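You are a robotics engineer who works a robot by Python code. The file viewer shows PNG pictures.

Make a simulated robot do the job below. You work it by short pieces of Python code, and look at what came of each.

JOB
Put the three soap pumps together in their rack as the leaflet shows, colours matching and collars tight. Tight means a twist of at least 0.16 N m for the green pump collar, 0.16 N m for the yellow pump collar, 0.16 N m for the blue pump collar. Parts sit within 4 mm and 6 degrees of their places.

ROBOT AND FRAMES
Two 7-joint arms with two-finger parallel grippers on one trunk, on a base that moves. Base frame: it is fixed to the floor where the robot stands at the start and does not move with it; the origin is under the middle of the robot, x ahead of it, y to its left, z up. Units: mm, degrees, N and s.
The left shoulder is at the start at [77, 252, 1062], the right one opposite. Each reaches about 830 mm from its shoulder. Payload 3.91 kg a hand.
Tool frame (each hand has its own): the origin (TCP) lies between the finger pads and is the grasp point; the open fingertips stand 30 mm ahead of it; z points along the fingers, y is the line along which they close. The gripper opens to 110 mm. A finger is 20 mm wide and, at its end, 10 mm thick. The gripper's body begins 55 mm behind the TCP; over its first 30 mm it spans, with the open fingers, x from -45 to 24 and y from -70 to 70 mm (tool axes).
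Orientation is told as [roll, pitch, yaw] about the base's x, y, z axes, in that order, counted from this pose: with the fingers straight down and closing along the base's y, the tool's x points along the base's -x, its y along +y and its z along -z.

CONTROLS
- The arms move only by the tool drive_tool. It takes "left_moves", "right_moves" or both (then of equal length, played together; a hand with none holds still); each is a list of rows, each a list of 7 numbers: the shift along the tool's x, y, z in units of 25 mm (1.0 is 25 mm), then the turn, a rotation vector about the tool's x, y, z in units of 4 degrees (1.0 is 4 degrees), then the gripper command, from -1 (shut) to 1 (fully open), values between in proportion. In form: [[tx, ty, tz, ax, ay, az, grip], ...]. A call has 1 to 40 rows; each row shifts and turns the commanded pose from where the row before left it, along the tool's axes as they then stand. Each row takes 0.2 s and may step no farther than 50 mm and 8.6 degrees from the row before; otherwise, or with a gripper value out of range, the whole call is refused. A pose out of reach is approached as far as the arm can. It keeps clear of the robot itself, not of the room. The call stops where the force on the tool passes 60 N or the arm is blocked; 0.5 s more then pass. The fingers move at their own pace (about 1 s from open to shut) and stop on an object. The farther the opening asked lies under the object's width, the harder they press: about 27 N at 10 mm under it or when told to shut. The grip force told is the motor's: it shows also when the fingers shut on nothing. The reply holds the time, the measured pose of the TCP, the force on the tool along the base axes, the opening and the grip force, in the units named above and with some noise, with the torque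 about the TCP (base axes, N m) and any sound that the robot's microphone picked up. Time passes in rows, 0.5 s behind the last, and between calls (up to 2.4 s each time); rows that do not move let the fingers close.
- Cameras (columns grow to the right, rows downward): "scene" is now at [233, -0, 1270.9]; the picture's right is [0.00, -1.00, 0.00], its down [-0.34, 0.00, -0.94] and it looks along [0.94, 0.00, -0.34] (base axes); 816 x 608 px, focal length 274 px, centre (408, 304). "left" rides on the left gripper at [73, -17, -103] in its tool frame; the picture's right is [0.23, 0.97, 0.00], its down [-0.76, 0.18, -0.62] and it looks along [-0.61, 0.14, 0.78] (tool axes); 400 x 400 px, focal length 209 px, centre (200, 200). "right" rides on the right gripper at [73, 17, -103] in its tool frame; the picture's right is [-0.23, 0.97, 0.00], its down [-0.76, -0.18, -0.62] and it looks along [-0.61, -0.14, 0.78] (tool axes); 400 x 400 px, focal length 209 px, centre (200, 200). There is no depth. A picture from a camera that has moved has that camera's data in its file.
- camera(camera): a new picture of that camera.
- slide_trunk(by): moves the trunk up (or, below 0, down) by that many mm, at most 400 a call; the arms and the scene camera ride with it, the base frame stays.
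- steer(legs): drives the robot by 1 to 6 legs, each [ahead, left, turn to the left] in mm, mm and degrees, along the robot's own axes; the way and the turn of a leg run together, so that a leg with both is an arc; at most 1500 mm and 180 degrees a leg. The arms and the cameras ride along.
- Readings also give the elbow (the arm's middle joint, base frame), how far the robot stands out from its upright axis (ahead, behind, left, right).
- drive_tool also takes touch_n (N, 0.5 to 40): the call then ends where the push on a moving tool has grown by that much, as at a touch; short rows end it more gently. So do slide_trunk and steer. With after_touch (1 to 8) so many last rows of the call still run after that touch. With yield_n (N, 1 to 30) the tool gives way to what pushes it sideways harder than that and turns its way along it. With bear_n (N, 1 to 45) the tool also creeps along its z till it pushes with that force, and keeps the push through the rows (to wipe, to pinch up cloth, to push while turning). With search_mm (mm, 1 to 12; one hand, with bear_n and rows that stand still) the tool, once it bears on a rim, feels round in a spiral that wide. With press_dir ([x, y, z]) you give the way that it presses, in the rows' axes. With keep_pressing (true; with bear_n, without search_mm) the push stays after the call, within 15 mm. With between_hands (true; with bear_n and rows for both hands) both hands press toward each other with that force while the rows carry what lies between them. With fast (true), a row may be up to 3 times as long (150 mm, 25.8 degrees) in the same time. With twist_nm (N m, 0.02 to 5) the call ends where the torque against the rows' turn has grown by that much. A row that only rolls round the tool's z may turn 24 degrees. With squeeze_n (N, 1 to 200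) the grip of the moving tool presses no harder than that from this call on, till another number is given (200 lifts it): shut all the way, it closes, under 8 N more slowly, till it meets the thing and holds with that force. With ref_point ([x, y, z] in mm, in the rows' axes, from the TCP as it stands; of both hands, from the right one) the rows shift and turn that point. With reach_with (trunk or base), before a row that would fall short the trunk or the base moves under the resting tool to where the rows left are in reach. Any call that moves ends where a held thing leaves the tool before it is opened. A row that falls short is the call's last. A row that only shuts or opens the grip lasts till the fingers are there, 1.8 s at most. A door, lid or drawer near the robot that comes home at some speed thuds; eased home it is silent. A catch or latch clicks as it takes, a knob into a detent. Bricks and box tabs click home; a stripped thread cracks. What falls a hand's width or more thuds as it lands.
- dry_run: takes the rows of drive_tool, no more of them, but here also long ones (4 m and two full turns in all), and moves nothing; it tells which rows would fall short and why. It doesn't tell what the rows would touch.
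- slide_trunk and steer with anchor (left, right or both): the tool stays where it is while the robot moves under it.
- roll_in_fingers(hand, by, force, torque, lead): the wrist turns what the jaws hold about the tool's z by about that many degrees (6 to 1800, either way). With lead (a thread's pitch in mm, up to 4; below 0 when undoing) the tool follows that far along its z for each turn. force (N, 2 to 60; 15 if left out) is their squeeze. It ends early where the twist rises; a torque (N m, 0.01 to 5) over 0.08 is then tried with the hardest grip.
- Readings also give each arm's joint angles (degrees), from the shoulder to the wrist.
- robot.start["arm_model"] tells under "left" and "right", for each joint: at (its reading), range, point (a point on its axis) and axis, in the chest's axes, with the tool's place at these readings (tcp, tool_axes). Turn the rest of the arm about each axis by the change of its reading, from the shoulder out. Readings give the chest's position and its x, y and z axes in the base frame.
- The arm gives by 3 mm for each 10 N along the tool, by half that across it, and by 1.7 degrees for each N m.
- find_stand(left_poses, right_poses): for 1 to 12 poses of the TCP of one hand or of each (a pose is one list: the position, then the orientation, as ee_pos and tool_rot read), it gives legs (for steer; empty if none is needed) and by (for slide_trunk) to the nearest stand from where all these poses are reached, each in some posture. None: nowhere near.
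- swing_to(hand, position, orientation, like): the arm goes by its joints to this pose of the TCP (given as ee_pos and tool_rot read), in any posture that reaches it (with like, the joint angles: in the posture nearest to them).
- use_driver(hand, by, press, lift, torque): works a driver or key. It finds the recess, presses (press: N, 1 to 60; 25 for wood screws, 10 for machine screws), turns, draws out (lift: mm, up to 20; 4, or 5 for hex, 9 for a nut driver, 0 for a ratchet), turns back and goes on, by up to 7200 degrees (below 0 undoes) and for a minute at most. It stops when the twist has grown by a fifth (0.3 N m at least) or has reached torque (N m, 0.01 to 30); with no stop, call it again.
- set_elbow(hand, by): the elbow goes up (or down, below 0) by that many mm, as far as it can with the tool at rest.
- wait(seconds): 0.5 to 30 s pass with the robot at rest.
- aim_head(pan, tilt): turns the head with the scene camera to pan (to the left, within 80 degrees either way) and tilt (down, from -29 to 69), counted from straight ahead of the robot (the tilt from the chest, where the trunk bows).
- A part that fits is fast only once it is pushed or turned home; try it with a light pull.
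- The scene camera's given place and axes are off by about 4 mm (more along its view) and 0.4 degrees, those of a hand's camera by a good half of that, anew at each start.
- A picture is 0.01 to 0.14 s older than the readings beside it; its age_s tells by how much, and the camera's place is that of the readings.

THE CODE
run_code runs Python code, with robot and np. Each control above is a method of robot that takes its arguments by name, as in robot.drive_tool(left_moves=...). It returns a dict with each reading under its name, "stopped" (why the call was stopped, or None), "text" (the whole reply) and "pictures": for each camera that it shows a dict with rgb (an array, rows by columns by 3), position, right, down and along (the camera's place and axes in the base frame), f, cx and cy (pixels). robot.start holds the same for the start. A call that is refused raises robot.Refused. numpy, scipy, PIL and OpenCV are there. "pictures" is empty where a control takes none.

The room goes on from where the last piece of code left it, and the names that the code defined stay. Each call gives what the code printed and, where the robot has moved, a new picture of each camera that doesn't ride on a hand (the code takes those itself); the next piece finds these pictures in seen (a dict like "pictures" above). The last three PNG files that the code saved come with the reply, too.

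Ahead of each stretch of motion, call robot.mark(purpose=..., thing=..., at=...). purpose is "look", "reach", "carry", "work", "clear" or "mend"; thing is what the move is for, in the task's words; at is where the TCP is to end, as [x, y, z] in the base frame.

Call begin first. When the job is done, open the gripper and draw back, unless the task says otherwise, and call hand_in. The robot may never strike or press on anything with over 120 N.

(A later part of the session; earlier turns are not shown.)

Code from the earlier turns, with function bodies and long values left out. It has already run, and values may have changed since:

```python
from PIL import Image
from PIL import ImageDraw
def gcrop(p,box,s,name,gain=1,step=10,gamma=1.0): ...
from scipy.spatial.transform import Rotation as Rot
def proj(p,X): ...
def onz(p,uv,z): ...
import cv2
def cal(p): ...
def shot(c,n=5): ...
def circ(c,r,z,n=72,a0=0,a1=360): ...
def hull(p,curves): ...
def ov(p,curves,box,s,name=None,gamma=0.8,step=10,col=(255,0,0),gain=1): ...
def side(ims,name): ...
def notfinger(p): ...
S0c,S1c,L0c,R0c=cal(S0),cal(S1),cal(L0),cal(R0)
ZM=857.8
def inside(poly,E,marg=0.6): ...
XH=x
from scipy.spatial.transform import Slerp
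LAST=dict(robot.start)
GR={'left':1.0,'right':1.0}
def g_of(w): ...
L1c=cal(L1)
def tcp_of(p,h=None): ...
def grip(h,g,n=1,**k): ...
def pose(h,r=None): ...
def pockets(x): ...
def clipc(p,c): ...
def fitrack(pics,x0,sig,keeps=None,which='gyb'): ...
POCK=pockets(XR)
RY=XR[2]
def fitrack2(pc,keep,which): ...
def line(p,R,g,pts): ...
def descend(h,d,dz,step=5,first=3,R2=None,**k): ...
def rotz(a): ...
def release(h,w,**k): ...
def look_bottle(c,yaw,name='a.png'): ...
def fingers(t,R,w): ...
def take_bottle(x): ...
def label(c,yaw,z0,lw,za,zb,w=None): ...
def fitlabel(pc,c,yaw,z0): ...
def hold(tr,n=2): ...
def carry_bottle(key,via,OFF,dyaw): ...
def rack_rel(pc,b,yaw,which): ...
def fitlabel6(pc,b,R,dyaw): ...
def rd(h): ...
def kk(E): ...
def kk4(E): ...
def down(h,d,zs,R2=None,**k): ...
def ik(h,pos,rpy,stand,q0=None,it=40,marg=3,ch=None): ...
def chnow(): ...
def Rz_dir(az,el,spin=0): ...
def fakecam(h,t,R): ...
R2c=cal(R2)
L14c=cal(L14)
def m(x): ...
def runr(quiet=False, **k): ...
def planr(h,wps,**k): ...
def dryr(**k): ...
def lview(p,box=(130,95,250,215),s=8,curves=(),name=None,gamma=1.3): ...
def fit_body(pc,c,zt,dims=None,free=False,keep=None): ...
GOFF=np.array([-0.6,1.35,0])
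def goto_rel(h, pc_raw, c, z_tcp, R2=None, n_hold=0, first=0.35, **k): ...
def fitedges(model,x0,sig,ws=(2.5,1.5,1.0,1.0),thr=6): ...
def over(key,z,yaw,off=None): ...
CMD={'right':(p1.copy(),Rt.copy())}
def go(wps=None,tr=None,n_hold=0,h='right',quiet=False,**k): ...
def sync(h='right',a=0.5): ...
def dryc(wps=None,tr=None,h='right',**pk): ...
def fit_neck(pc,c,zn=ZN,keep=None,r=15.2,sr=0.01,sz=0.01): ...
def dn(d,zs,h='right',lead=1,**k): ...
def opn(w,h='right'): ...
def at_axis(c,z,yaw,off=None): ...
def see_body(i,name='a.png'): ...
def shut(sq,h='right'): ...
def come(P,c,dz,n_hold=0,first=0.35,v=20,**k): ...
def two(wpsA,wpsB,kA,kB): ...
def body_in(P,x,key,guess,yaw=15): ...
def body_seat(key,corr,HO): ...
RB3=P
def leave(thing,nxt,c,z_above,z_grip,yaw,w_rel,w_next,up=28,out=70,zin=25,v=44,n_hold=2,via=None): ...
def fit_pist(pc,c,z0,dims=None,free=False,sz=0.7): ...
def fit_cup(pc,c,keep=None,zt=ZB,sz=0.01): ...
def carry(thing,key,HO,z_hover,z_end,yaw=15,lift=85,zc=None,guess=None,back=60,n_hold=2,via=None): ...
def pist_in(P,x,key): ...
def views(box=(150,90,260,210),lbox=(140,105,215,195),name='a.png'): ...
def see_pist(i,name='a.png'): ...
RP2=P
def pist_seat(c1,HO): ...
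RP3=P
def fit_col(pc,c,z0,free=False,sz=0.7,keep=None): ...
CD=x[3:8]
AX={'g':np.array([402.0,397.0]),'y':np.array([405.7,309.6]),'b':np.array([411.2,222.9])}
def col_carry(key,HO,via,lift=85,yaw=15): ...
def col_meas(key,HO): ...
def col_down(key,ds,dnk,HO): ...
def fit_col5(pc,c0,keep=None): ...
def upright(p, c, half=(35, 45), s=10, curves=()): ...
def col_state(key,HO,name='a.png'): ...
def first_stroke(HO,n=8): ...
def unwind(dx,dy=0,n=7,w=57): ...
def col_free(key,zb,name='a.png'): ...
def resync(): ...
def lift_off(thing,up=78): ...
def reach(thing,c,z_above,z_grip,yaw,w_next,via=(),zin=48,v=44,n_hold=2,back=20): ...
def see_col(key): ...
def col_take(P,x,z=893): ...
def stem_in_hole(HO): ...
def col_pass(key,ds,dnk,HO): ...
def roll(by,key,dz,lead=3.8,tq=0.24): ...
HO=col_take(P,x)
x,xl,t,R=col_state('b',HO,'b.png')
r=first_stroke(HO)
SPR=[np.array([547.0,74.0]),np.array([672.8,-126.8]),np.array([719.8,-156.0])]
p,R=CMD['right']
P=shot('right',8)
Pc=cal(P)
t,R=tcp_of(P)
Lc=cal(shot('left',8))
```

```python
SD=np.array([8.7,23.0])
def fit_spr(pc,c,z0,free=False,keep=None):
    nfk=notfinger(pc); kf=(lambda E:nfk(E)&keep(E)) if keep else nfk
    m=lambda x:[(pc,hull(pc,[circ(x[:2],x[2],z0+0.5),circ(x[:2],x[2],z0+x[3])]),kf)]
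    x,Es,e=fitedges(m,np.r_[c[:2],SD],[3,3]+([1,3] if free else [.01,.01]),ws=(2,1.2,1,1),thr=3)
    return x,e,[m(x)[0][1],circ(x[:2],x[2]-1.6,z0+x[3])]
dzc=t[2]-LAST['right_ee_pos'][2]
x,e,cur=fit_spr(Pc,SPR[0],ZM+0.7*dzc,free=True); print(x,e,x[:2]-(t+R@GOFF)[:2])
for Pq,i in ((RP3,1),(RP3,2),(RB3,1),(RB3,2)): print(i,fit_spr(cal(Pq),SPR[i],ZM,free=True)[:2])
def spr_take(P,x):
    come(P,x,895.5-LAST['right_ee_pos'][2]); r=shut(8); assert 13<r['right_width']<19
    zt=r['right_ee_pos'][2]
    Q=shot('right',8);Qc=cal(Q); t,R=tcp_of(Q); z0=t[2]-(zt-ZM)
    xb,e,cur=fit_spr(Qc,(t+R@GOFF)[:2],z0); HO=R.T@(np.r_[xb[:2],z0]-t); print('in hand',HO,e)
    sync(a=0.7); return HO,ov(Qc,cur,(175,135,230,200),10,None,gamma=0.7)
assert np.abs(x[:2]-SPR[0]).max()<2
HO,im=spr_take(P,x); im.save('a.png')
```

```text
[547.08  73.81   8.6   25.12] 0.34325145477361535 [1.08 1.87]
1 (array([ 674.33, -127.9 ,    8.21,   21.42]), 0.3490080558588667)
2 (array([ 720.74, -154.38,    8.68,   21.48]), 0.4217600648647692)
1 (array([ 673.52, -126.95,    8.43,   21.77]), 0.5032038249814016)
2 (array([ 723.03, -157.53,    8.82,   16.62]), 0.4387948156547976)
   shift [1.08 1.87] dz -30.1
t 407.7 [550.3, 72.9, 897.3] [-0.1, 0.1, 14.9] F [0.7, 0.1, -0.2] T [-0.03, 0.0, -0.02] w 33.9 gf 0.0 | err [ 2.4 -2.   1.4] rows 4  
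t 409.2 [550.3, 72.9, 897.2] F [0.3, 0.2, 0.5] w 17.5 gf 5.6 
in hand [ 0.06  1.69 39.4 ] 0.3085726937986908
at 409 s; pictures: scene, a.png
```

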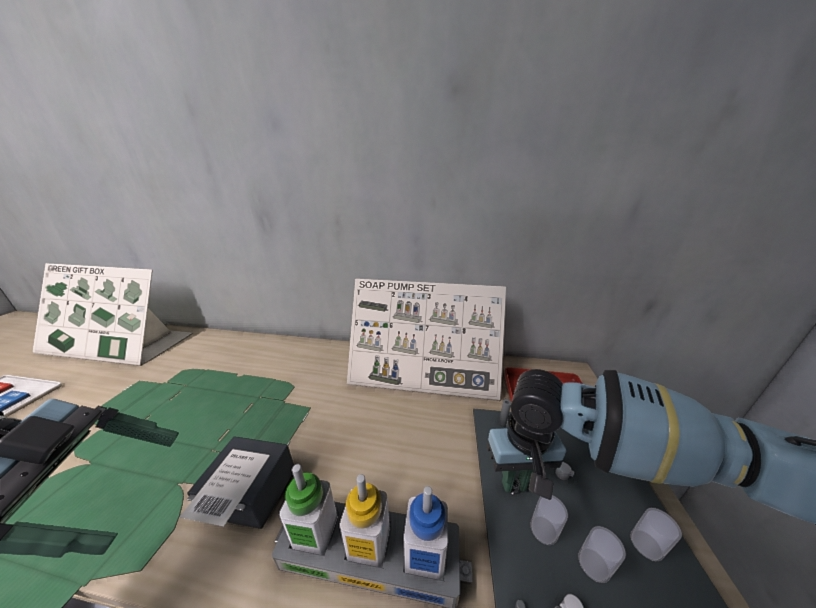

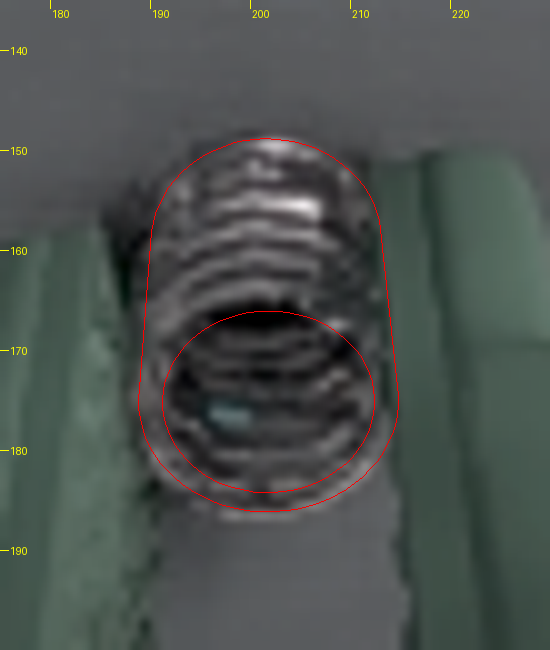

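```python
ZC=1005.2; ZS=1046.8
def fit_stem(Qc,key,dzc,Hs,c0=None):
    nfk=notfinger(Qc); kf=lambda E:nfk(E)&np.all([~inside(H,E,1.5) for H in Hs],0)
    zc=ZC+0.7*dzc
    xl,e=fitlabel(Qc,POCK[key]+[-0.5,2],RY,861.9+dzc*0.7)
    S=hull(Qc,[circ(xl[:2],6.5,zc),circ(xl[:2],6.5,zc+42)]); k2=lambda E:kf(E)&~inside(S,E,1.0)
    xc,Es,e=fitedges(lambda x:[(Qc,proj(Qc,circ(x[:2],CD[2],x[2])),k2),(Qc,proj(Qc,circ(x[:2],CD[0],x[2]-10.6)),lambda E:k2(E)&(E[:,1]<proj(Qc,x)[1])),
          (Qc,hull(Qc,[circ(x[:2],CD[0],x[2]-10.6),circ(x[:2],CD[0],x[2]-28.7)]),k2)],np.r_[xl[:2]+0.6,zc],[3,3,0.7],ws=(2,1.5,1,1),thr=3)
    m=lambda x:[(Qc,hull(Qc,[circ(x[:2],5.4,xc[2]),circ(x[:2],5.4,xc[2]+41.5)]),kf)]
    xs,Es,e2=fitedges(m,xc[:2],[0.8,0.8],ws=(1.5,1,1),thr=4)
    print('label',xl[:2],'collar',xc,round(e,2),'stem',xs,round(e2,2),len(Es[0]))
    return xc,xs,[circ(xc[:2],CD[2],xc[2]),m(xs)[0][1]]
def carry2(thing,key,HO,z_hover,z_end,via,yaw=15,lift=85,drop=16,Rt=None):
    robot.mark(purpose='carry',thing=thing,at=list(np.r_[POCK[key],z_end]))
    p,Rc=CMD['right']; p1,Rt=at_axis(AX[key],z_hover+drop,yaw,HO)
    pts=[p+[0,0,lift]]+[np.array(v,float) for v in via]+[p1]
    S=np.cumsum([np.linalg.norm(b-a) for a,b in zip(pts[:-1],pts[1:])]); sl=Slerp([0,S[-1]],Rot.from_matrix(np.array([Rc,Rt])))
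    wps=[(pts[0],Rc)]+[(a,sl(s).as_matrix()) for a,s in zip(pts[1:],S)]
    tr=two(wps,[(p1-[0,0,drop],Rt)],dict(v=42,blend=18),dict(v=12,acc=8))
    d=dryc(tr=tr); assert 'every row' in d,d
    r=go(tr=tr,n_hold=2); print('elbow',r['right_elbow']); return r
def spr_meas(key,HO,im0=None):
    Q=shot('right',8);Qc=cal(Q); t,R=tcp_of(Q); Lc=cal(shot('left',8)); dzc=t[2]-LAST['right_ee_pos'][2]; hb=t+R@HO
    xb,e,cur0=fit_spr(Qc,hb[:2],hb[2]); print('held',hb,'refit',xb[:2]-hb[:2],e)
    xc,xs,cur=fit_stem(Qc,key,dzc,[cur0[0]]); print('corr collar',xc[:2]-hb[:2],'stem',xs-hb[:2])
    side(([im0] if im0 else [])+[ov(Qc,cur+cur0[:1],(170,100,235,195),8,None,gamma=0.9),upright(Lc,np.r_[POCK[key],1045],half=(28,42),s=9)[0]],'a.png')
    return xs-hb[:2],xc[:2]-hb[:2]
HO[1]=1.45
AX['g']=np.array([402.5,396.3])
carry2('spring','g',HO,ZS+7+HO[2],ZC+HO[2],via=[(490,260,1100),(450,350,1110)])
cs,cc=spr_meas('g',HO)
```

```text
t 413.3 [401.0, 396.3, 1093.2] [-0.1, 0.1, 14.9] F [-0.8, 0.3, 0.0] T [0.02, 0.01, 0.02] w 17.5 gf 5.5 | err [-1.9  1.4 -0. ] rows 20  
elbow [423.8, 92.3, 1234.5]
held [ 402.17  396.14 1054.22] refit [ 0.26 -0.71] 0.511257006025543
label [403.14 396.39] collar [ 404.26  396.52 1005.49] 0.21 stem [402.93 396.77] 0.27 45
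corr collar [2.08 0.38] stem [0.76 0.63]
at 413 s; pictures: scene, a.png
```

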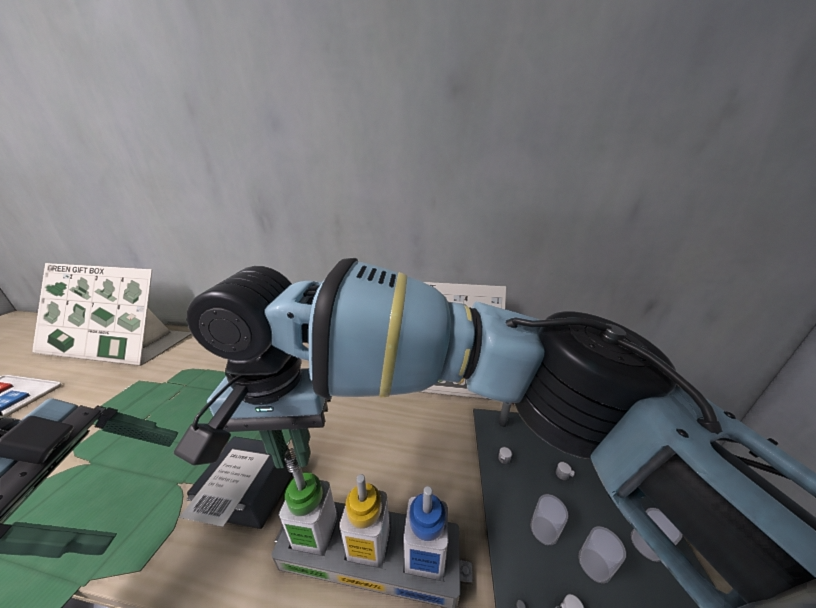

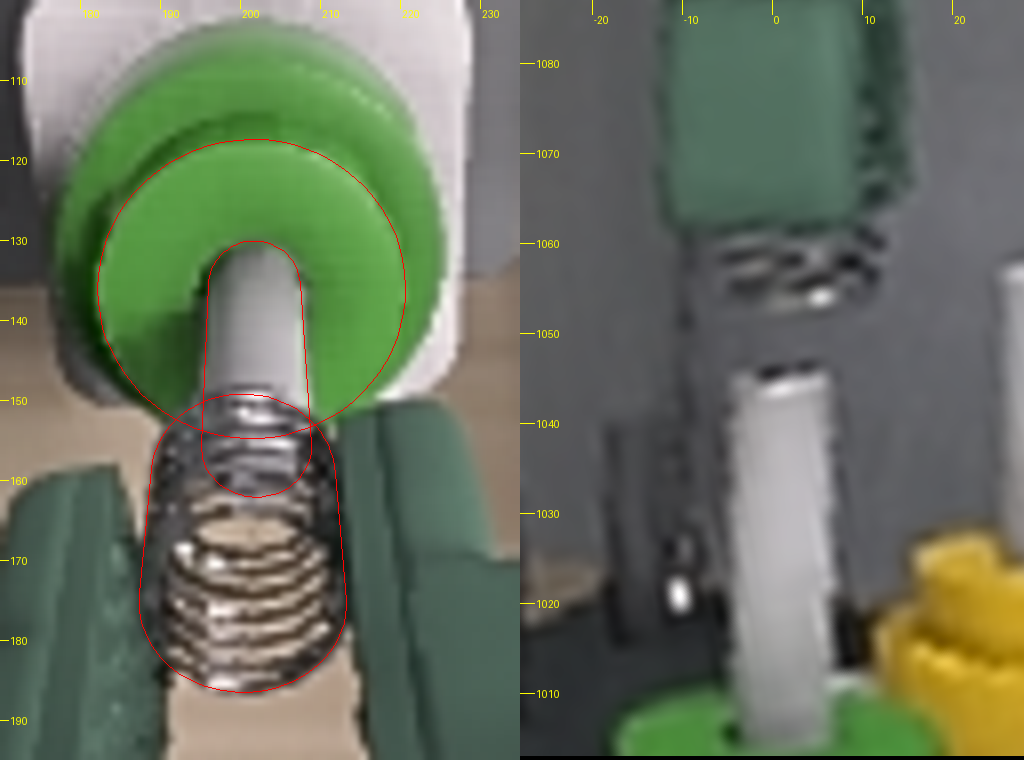

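```python
def spr_down(key,d,HO):
    D=LAST['right_ee_pos'][2]-HO[2]-ZC
    zs=[1.5,4,7,10,14]+list(np.linspace(19,D-3,int(np.ceil((D-22)/5))+1))+[D-1,D+1,D+2.5]
    r=dn(d,zs,touch_n=3); print('spring bottom',r['right_ee_pos'][2]-HO[2])
    Qc=cal(shot('right'));Lc=cal(shot('left',8))
    side([gcrop(Qc,(160,115,245,215),7,None,gamma=0.9),upright(Lc,np.r_[POCK[key],1020],half=(28,40),s=9)[0]],'b.png'); return r
r=spr_down('g',[1.5,0.9],HO)
```

```text
t 416.8 [403.9, 397.4, 1045.5] [-0.1, 0.1, 14.9] F [-0.9, 0.0, -0.2] T [-0.03, -0.03, 0.02] w 17.5 gf 5.6 | err [-0.5  1.6  3.4] rows 15 stopped in row 15 (right hand): the force on the tool changed by as much as was asked; the 
   sank 47.7 of 51.09885904610587 CMD [ 404.43  395.81 1045.5 ]
spring bottom 1006.0988590461058
at 417 s; pictures: scene, b.png
```

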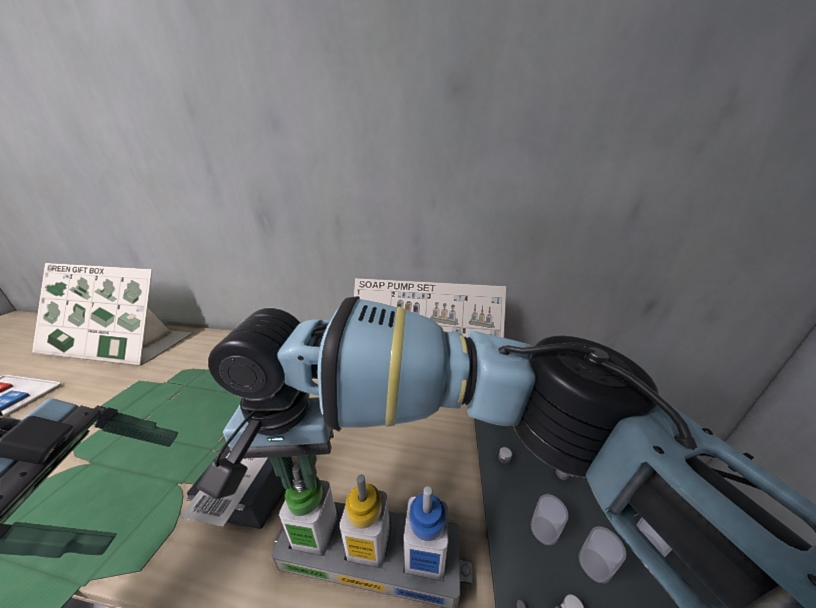

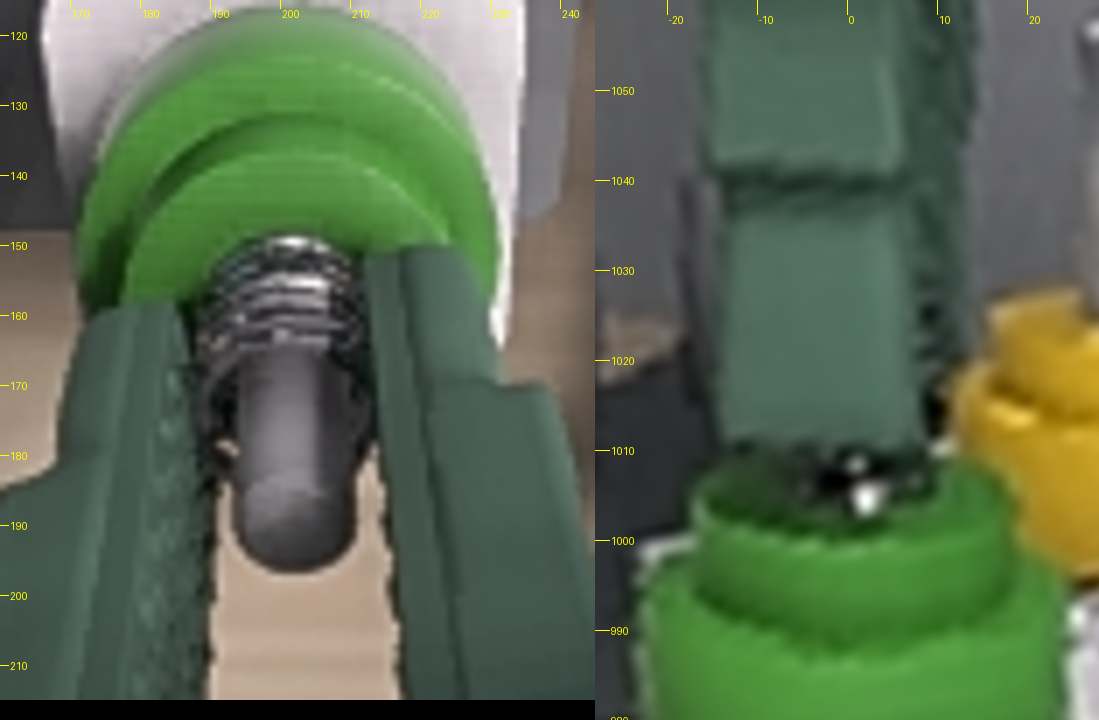

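```python
SPR[1]=np.array([673.8,-127.3]); SPR[2]=np.array([721.0,-155.8])
def leave2(thing,w_rel,up,nxt,c,z_above,z_grip,yaw,w_next,via,zin=50,back=12,n_hold=2,v=44):
    p,R=CMD['right']; robot.mark(purpose='clear',thing=thing,at=list(p+[0,0,up]))
    if w_rel: opn(w_rel)
    q,Rt=at_axis(c,z_above,yaw)
    robot.mark(purpose='reach',thing=nxt,at=list(np.r_[q[:2],z_grip]))
    pu=p+[0,0,up]; last=np.array(via[-1],float) if len(via) else pu
    u=(q-last)[:2]; u/=np.linalg.norm(u)
    pts=[np.array(a,float) for a in via]+[np.r_[q[:2]-u*back,z_above+zin]]
    S=np.cumsum([np.linalg.norm(b-a) for a,b in zip([pu]+pts[:-1],pts)]); sl=Slerp([0,S[-1]],Rot.from_matrix(np.array([R,Rt])))
    g0=GR['right']; wps=[(a,sl(s).as_matrix(),g0+(g_of(w_next)-g0)*s/S[-1]) for a,s in zip(pts,S)]+[(q,Rt,g_of(w_next))]
    tr=two([(pu,R)],wps,dict(v=30,acc=18),dict(v=v,blend=20)); d=dryc(tr=tr); assert 'every row' in d,d
    r=go(tr=tr,n_hold=n_hold); print('elbow',r['right_elbow'],r['right_joint angles']); return r
def see_spr(i):
    P=shot('right',8);Pc=cal(P); t,R=tcp_of(P); dzc=t[2]-LAST['right_ee_pos'][2]
    x,e,cur=fit_spr(Pc,SPR[i],ZM+0.7*dzc); x,e,cur=fit_spr(Pc,x[:2],ZM+0.7*dzc); print(x,e,x[:2]-(t+R@GOFF)[:2])
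    side([ov(Pc,cur,(175,120,230,185),11,None,gamma=0.7),gcrop(Pc,(80,40,320,250),3.4,None,step=20,gamma=0.8)],'a.png'); return P,x
leave2('spring',32,42,'spring',SPR[1]+[0,1],926,896,3,32,via=[(470,325,1090)])
P,x=see_spr(1)
```

```text
t 422.3 [673.2, -127.9, 927.2] [-0.2, 0.0, 2.8] F [0.9, 0.3, -0.7] T [-0.02, 0.02, 0.01] w 31.8 gf 0.0 | err [-0.1 -0.2  1.2] rows 24  
elbow [398.7, -265.6, 1148.5] [97.6, 51.1, -83.7, 73.6, 83.3, -84.5, 29.5]
[ 675.5  -127.82    8.7    23.  ] 0.4957014688761177 [ 1.24 -0.54]
at 422 s; pictures: scene, a.png
```

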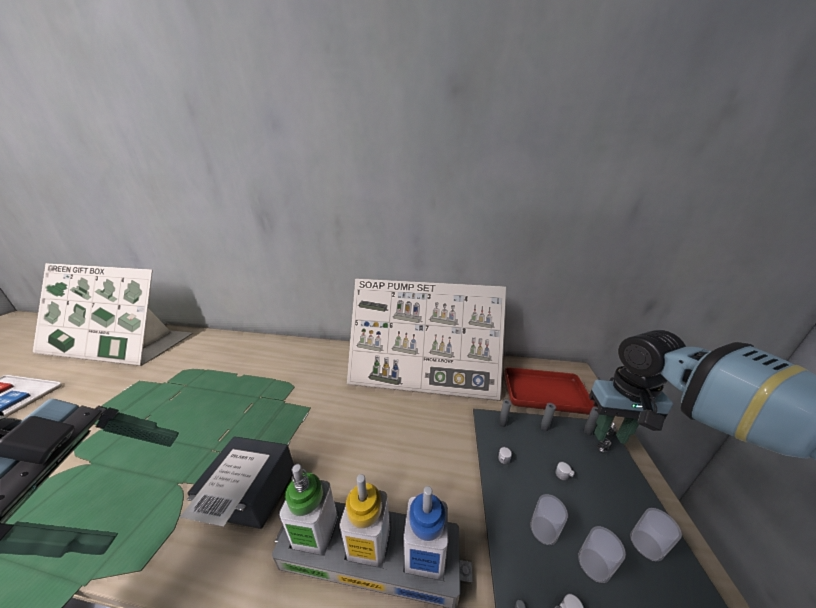

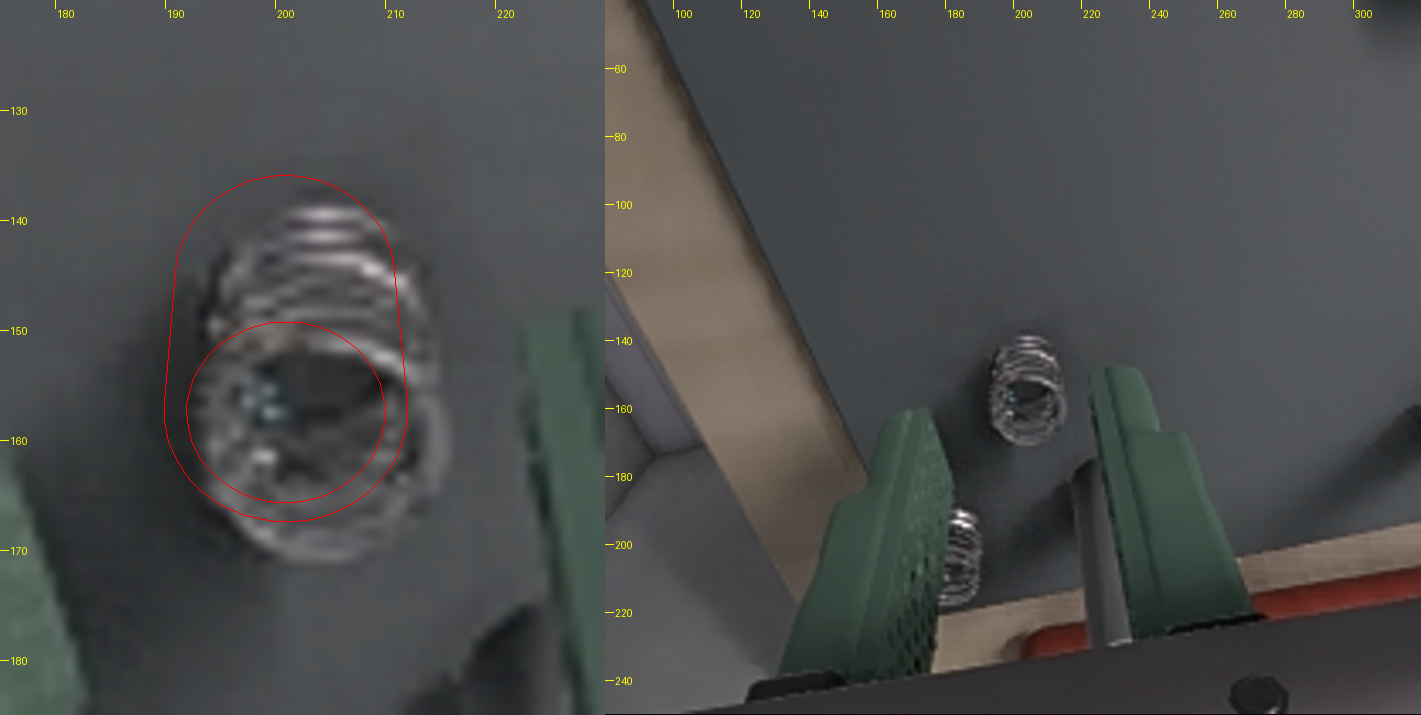

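```python
Pc=cal(P); t,R=tcp_of(P); dzc=t[2]-LAST['right_ee_pos'][2]; z0=ZM+0.7*dzc
c=onz(Pc,(204.2,160.6),z0+23.5); print(c,dzc)
x,e,cur=fit_spr(Pc,c,z0); print(x,e,x[:2]-(t+R@GOFF)[:2]); assert np.abs(x[:2]-c[:2]).max()<1.2
ov(Pc,cur,(175,120,230,185),8,'b.png',gamma=0.7)
HO,im=spr_take(P,x); HO[1]=1.3
AX['y']=np.array([406.5,309.0])
carry2('spring','y',HO,ZS+7+HO[2],ZC+HO[2],via=[(500,180,1095),(455,265,1110)])
cs,cc=spr_meas('y',HO,im)
```

```text
[ 678.18 -125.71  880.42] -1.2594034454371013
[ 679.41 -125.51    8.7    23.  ] 0.3081830182359238 [5.16 1.77]
Traceback (most recent call last):
  File "code97", line 4, in <module>
    x,e,cur=fit_spr(Pc,c,z0); print(x,e,x[:2]-(t+R@GOFF)[:2]); assert np.abs(x[:2]-c[:2]).max()<1.2
                                                                      ^^^^^^^^^^^^^^^^^^^^^^^^^^^^^
AssertionError
at 422 s; pictures: none, as the robot has not moved
```

```python
x[:2]=(x[:2]+c[:2])/2
HO,im=spr_take(P,x); HO[1]=1.3
AX['y']=np.array([406.5,309.0])
carry2('spring','y',HO,ZS+7+HO[2],ZC+HO[2],via=[(500,180,1095),(455,265,1110)])
cs,cc=spr_meas('y',HO,im)
```

```text
shift [4.54 1.67] dz -31.7
t 423.8 [676.8, -125.9, 893.7] [-0.2, 0.0, 2.8] F [-0.3, 0.3, -0.3] T [-0.01, -0.02, -0.04] w 31.8 gf 0.1 | err [-1.   0.1 -0.6] rows 5  
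t 425.3 [677.3, -126.6, 894.2] F [-1.2, -0.2, -1.1] w 17.7 gf 8.1 
in hand [-1.31  2.45 36.4 ] 0.2648329679872265
t 430.0 [405.5, 309.1, 1090.0] [-0.2, 0.0, 14.7] F [0.9, -0.3, 0.1] T [-0.01, 0.01, -0.03] w 17.7 gf 7.6 | err [-0.1  1.7 -0.2] rows 23  
elbow [457.8, 8.3, 1227.7]
held [ 406.83  309.18 1053.48] refit [-0.47 -0.52] 0.5857892692591429
label [406.62 308.4 ] collar [ 407.79  308.3  1004.98] 0.36 stem [406.43 308.06] 0.17 46
corr collar [ 0.96 -0.88] stem [-0.4  -1.12]
at 430 s; pictures: scene, a.png
```

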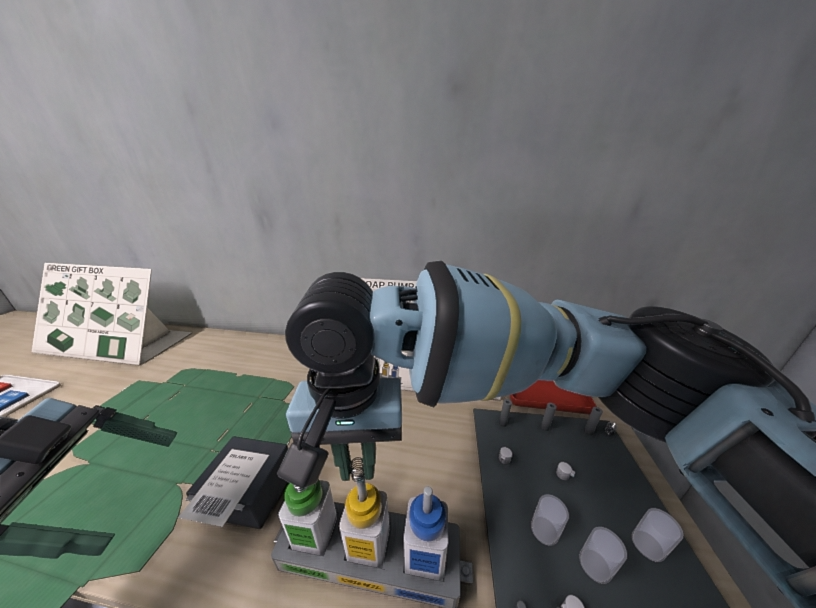

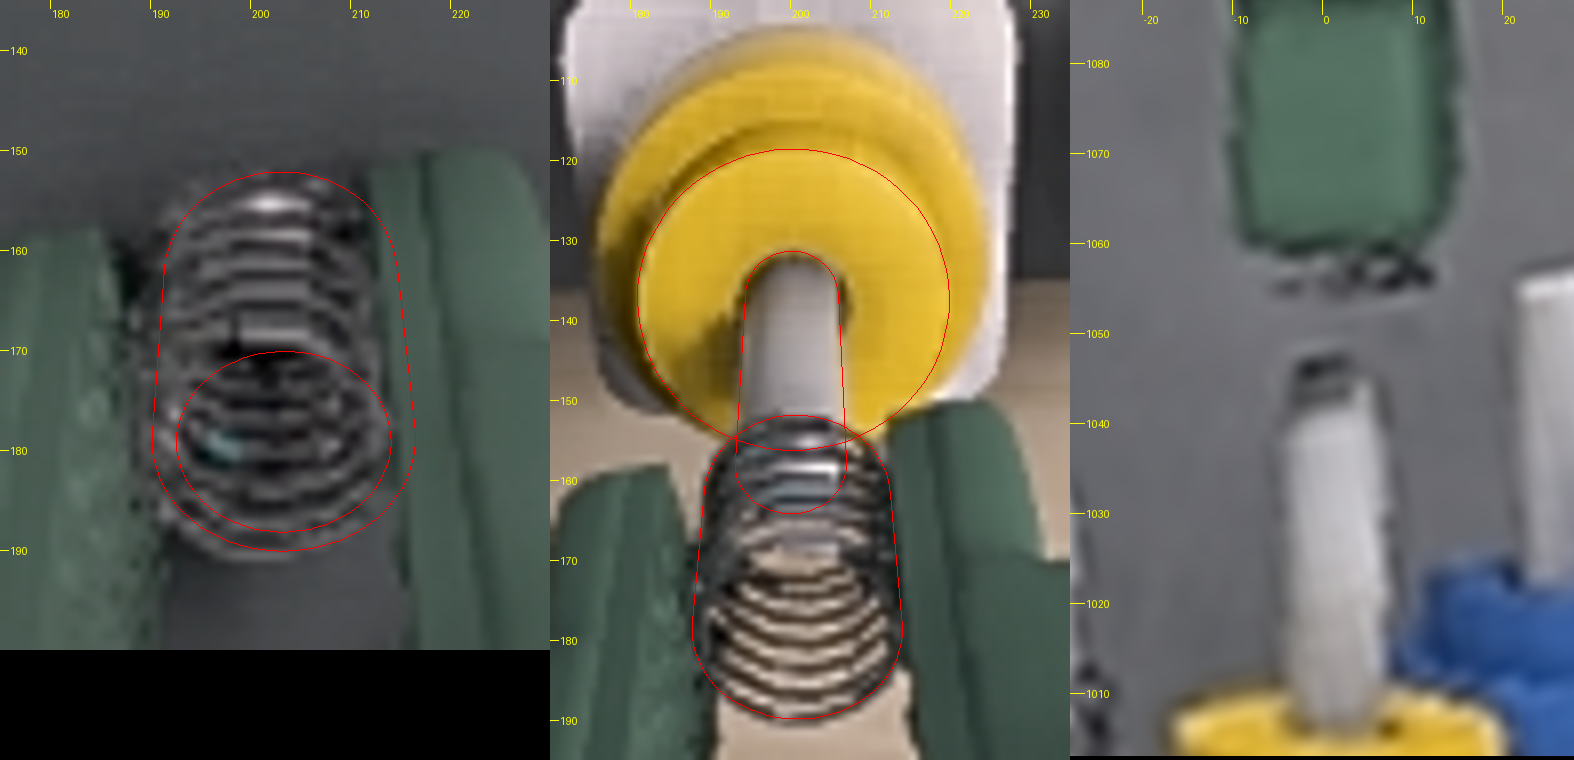

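```python
r=spr_down('y',[1.7,-0.5],HO); assert abs(r['right_ee_pos'][2]-HO[2]-ZC)<2.5
leave2('spring',32,45,'spring',SPR[2]+[2,0],926,896,-45,30,via=[(470,250,1090)],zin=58,back=8)
P,x=see_spr(2)
```

```text
t 433.6 [407.3, 307.3, 1042.3] [-0.2, 0.0, 14.7] F [0.5, -0.8, 0.8] T [-0.01, -0.02, 0.01] w 17.6 gf 7.7 | err [0.  0.4 3. ] rows 15 stopped in row 15 (right hand): the force on the tool changed by as much as was asked; the 
   sank 47.7 of 50.90383538301694 CMD [ 407.27  306.91 1042.5 ]
spring bottom 1005.9038353830168
t 439.7 [721.0, -157.7, 926.4] [0.0, -0.2, -45.0] F [0.5, 0.3, 0.3] T [-0.01, -0.02, 0.0] w 32.0 gf 0.1 | err [-0.6 -1.4  0.4] rows 24  
elbow [423.1, -229.2, 1148.7] [99.9, 43.9, -84.6, 53.4, 85.0, -84.0, 64.4]
[ 721.28 -156.25    8.7    23.  ] 0.41367615948765835 [-3.01  1.53]
at 440 s; pictures: scene, b.png, a.png
```

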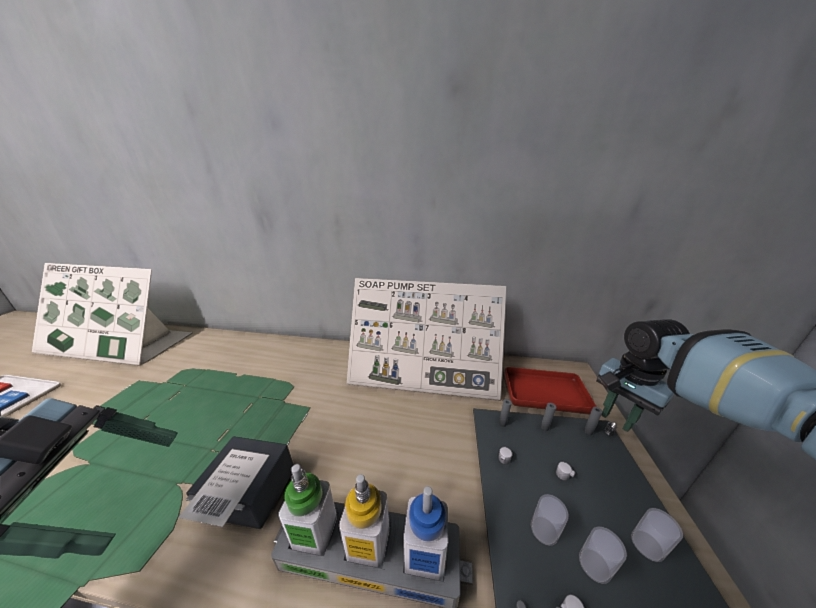

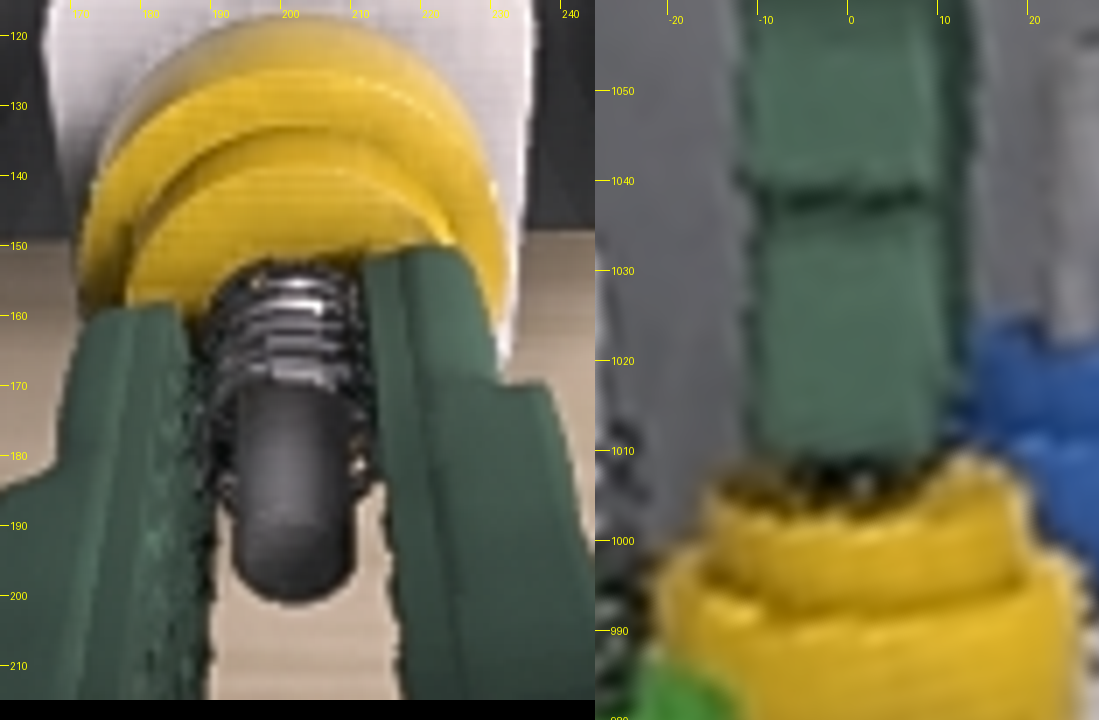

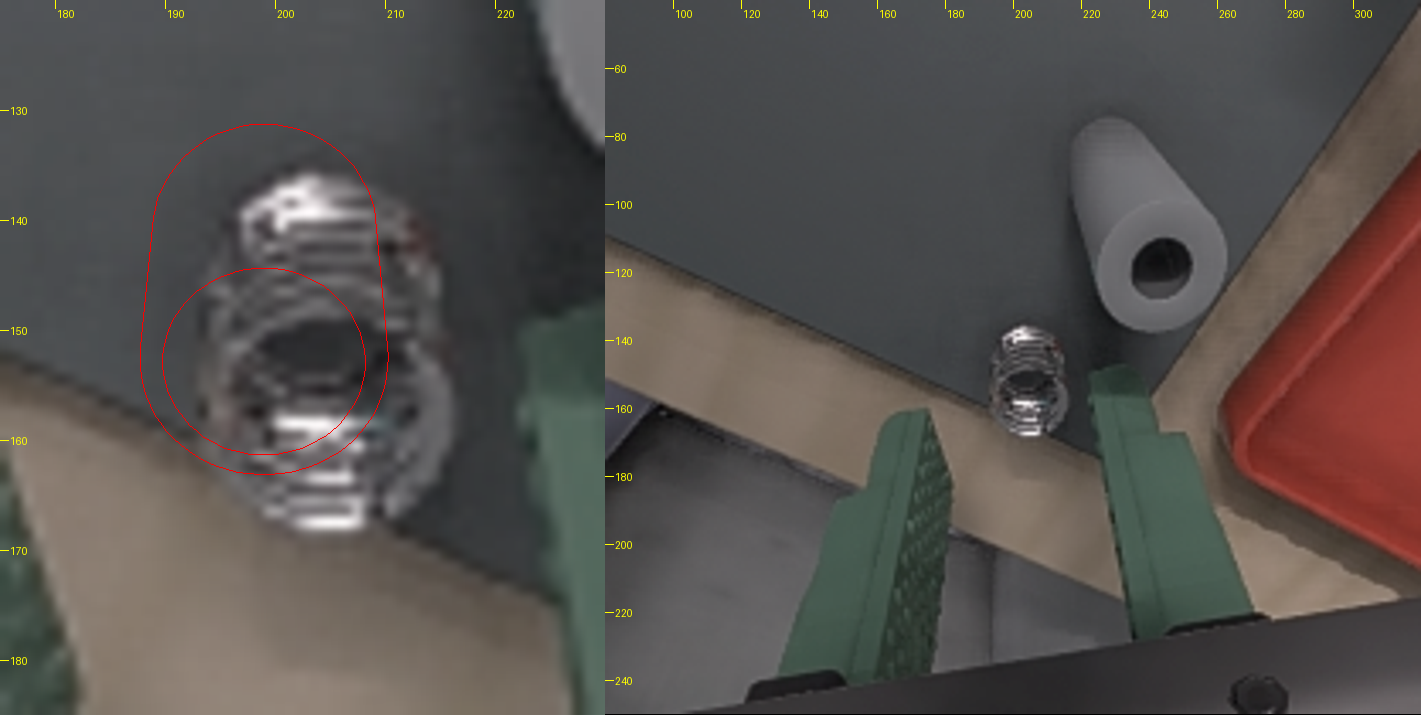

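```python
Pc=cal(P); t,R=tcp_of(P); dzc=t[2]-LAST['right_ee_pos'][2]; z0=ZM+0.7*dzc
c=onz(Pc,(204.6,158.2),z0+23.5); x,e,cur=fit_spr(Pc,c,z0); print(c,x,e)
x[:2]=(x[:2]+c[:2])/2; assert np.abs(x[:2]-c[:2]).max()<1
HO,im=spr_take(P,x); HO[1]=1.3
AX['b']=np.array([412.0,222.0])
carry2('spring','b',HO,ZS+7+HO[2],ZC+HO[2],via=[(500,125,1100),(450,180,1110)],lift=88)
cs,cc=spr_meas('b',HO,im)
```

```text
[ 727.14 -157.4   880.67] [ 727.67 -157.54    8.7    23.  ] 0.36761406021862514
   shift [3.11 0.32] dz -30.9
t 440.8 [722.7, -155.7, 895.0] [0.0, 0.0, -45.1] F [-0.1, 0.2, 0.8] T [0.02, -0.01, 0.0] w 30.0 gf 0.1 | err [-2.   0.3 -0.1] rows 4  
t 442.0 [722.8, -155.6, 895.2] F [0.7, 0.7, -1.1] w 18.5 gf 7.5 
in hand [-2.14  1.88 37.4 ] 0.43060934928678596
t 446.7 [410.8, 222.0, 1090.7] [0.2, -0.2, 14.8] F [-0.4, 1.0, -0.8] T [-0.03, 0.02, -0.04] w 18.2 gf 7.4 | err [ 0.5  1.8 -0.5] rows 23  
elbow [466.7, -81.8, 1240.8]
held [ 412.34  222.68 1052.02] refit [ 0.07 -0.56] 0.3768445911450445
label [410.35 221.5 ] collar [ 411.72  221.56 1004.12] 0.2 stem [410.28 221.94] 0.4 51
corr collar [-0.62 -1.11] stem [-2.06 -0.73]
at 447 s; pictures: scene, a.png
```

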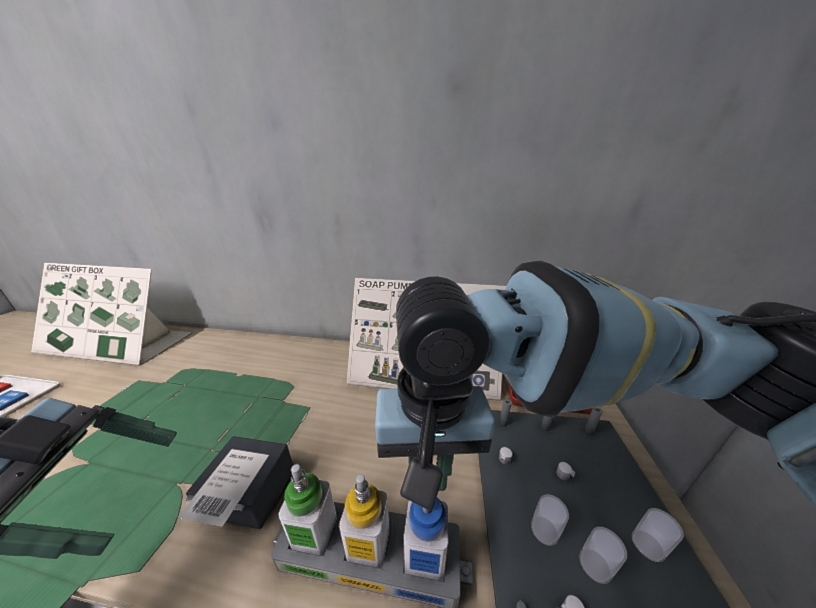

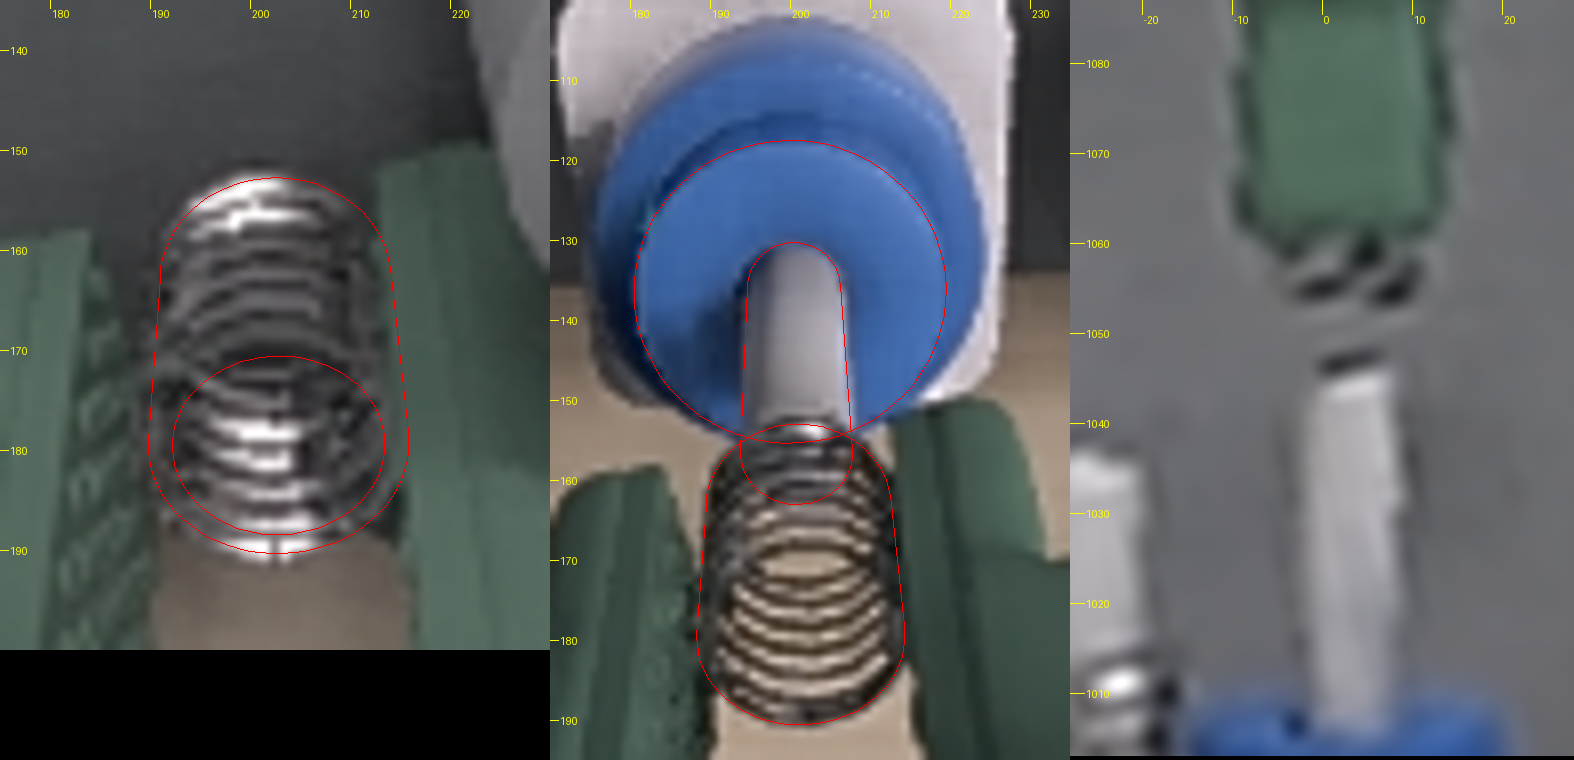

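```python
r=spr_down('b',[-0.6,-0.5],HO)
HEAD=[XH[2*i:2*i+2].copy() for i in range(3)]
def topview(p,c,z,half=22,s=12,curves=()):
    a=np.arange(half,-half,-1/s)
    X=np.stack(list(np.meshgrid(c[0]+a,c[1]+a,indexing='ij'))+[np.full((len(a),len(a)),z)],-1)
    uv=proj(p,X.reshape(-1,3)).reshape(len(a),len(a),2).astype(np.float32)-0.5
    im=Image.fromarray(cv2.remap(p['rgb'],uv[...,0],uv[...,1],cv2.INTER_CUBIC)); d=ImageDraw.Draw(im)
    for cu in curves: d.line([((half-(q[1]-c[1]))*s,(half-(q[0]-c[0]))*s) for q in cu],fill=(255,0,0))
    d.line([(half*s-6,half*s),(half*s+6,half*s)],fill=(255,0,0));d.line([(half*s,half*s-6),(half*s,half*s+6)],fill=(255,0,0))
    return im
side([topview(L14c,HEAD[0],881),topview(cal(RP2),HEAD[1],881),topview(R0c,HEAD[2],881)],'a.png')
side([topview(L1c,HEAD[0],881),topview(R2c,HEAD[1],881),topview(L0c,HEAD[2],881)],'c.png')
```

```text
t 450.4 [410.2, 220.1, 1043.1] [0.2, -0.2, 14.8] F [-0.1, -0.5, -0.3] T [-0.01, -0.01, -0.04] w 18.2 gf 7.1 | err [0.5 0.4 2.5] rows 15 stopped in row 15 (right hand): the force on the tool changed by as much as was asked; the 
   sank 47.6 of 50.598231760465296 CMD [ 409.67  219.69 1043.6 ]
spring bottom 1005.6982317604651
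at 450 s; pictures: scene, b.png, a.png, c.png
```

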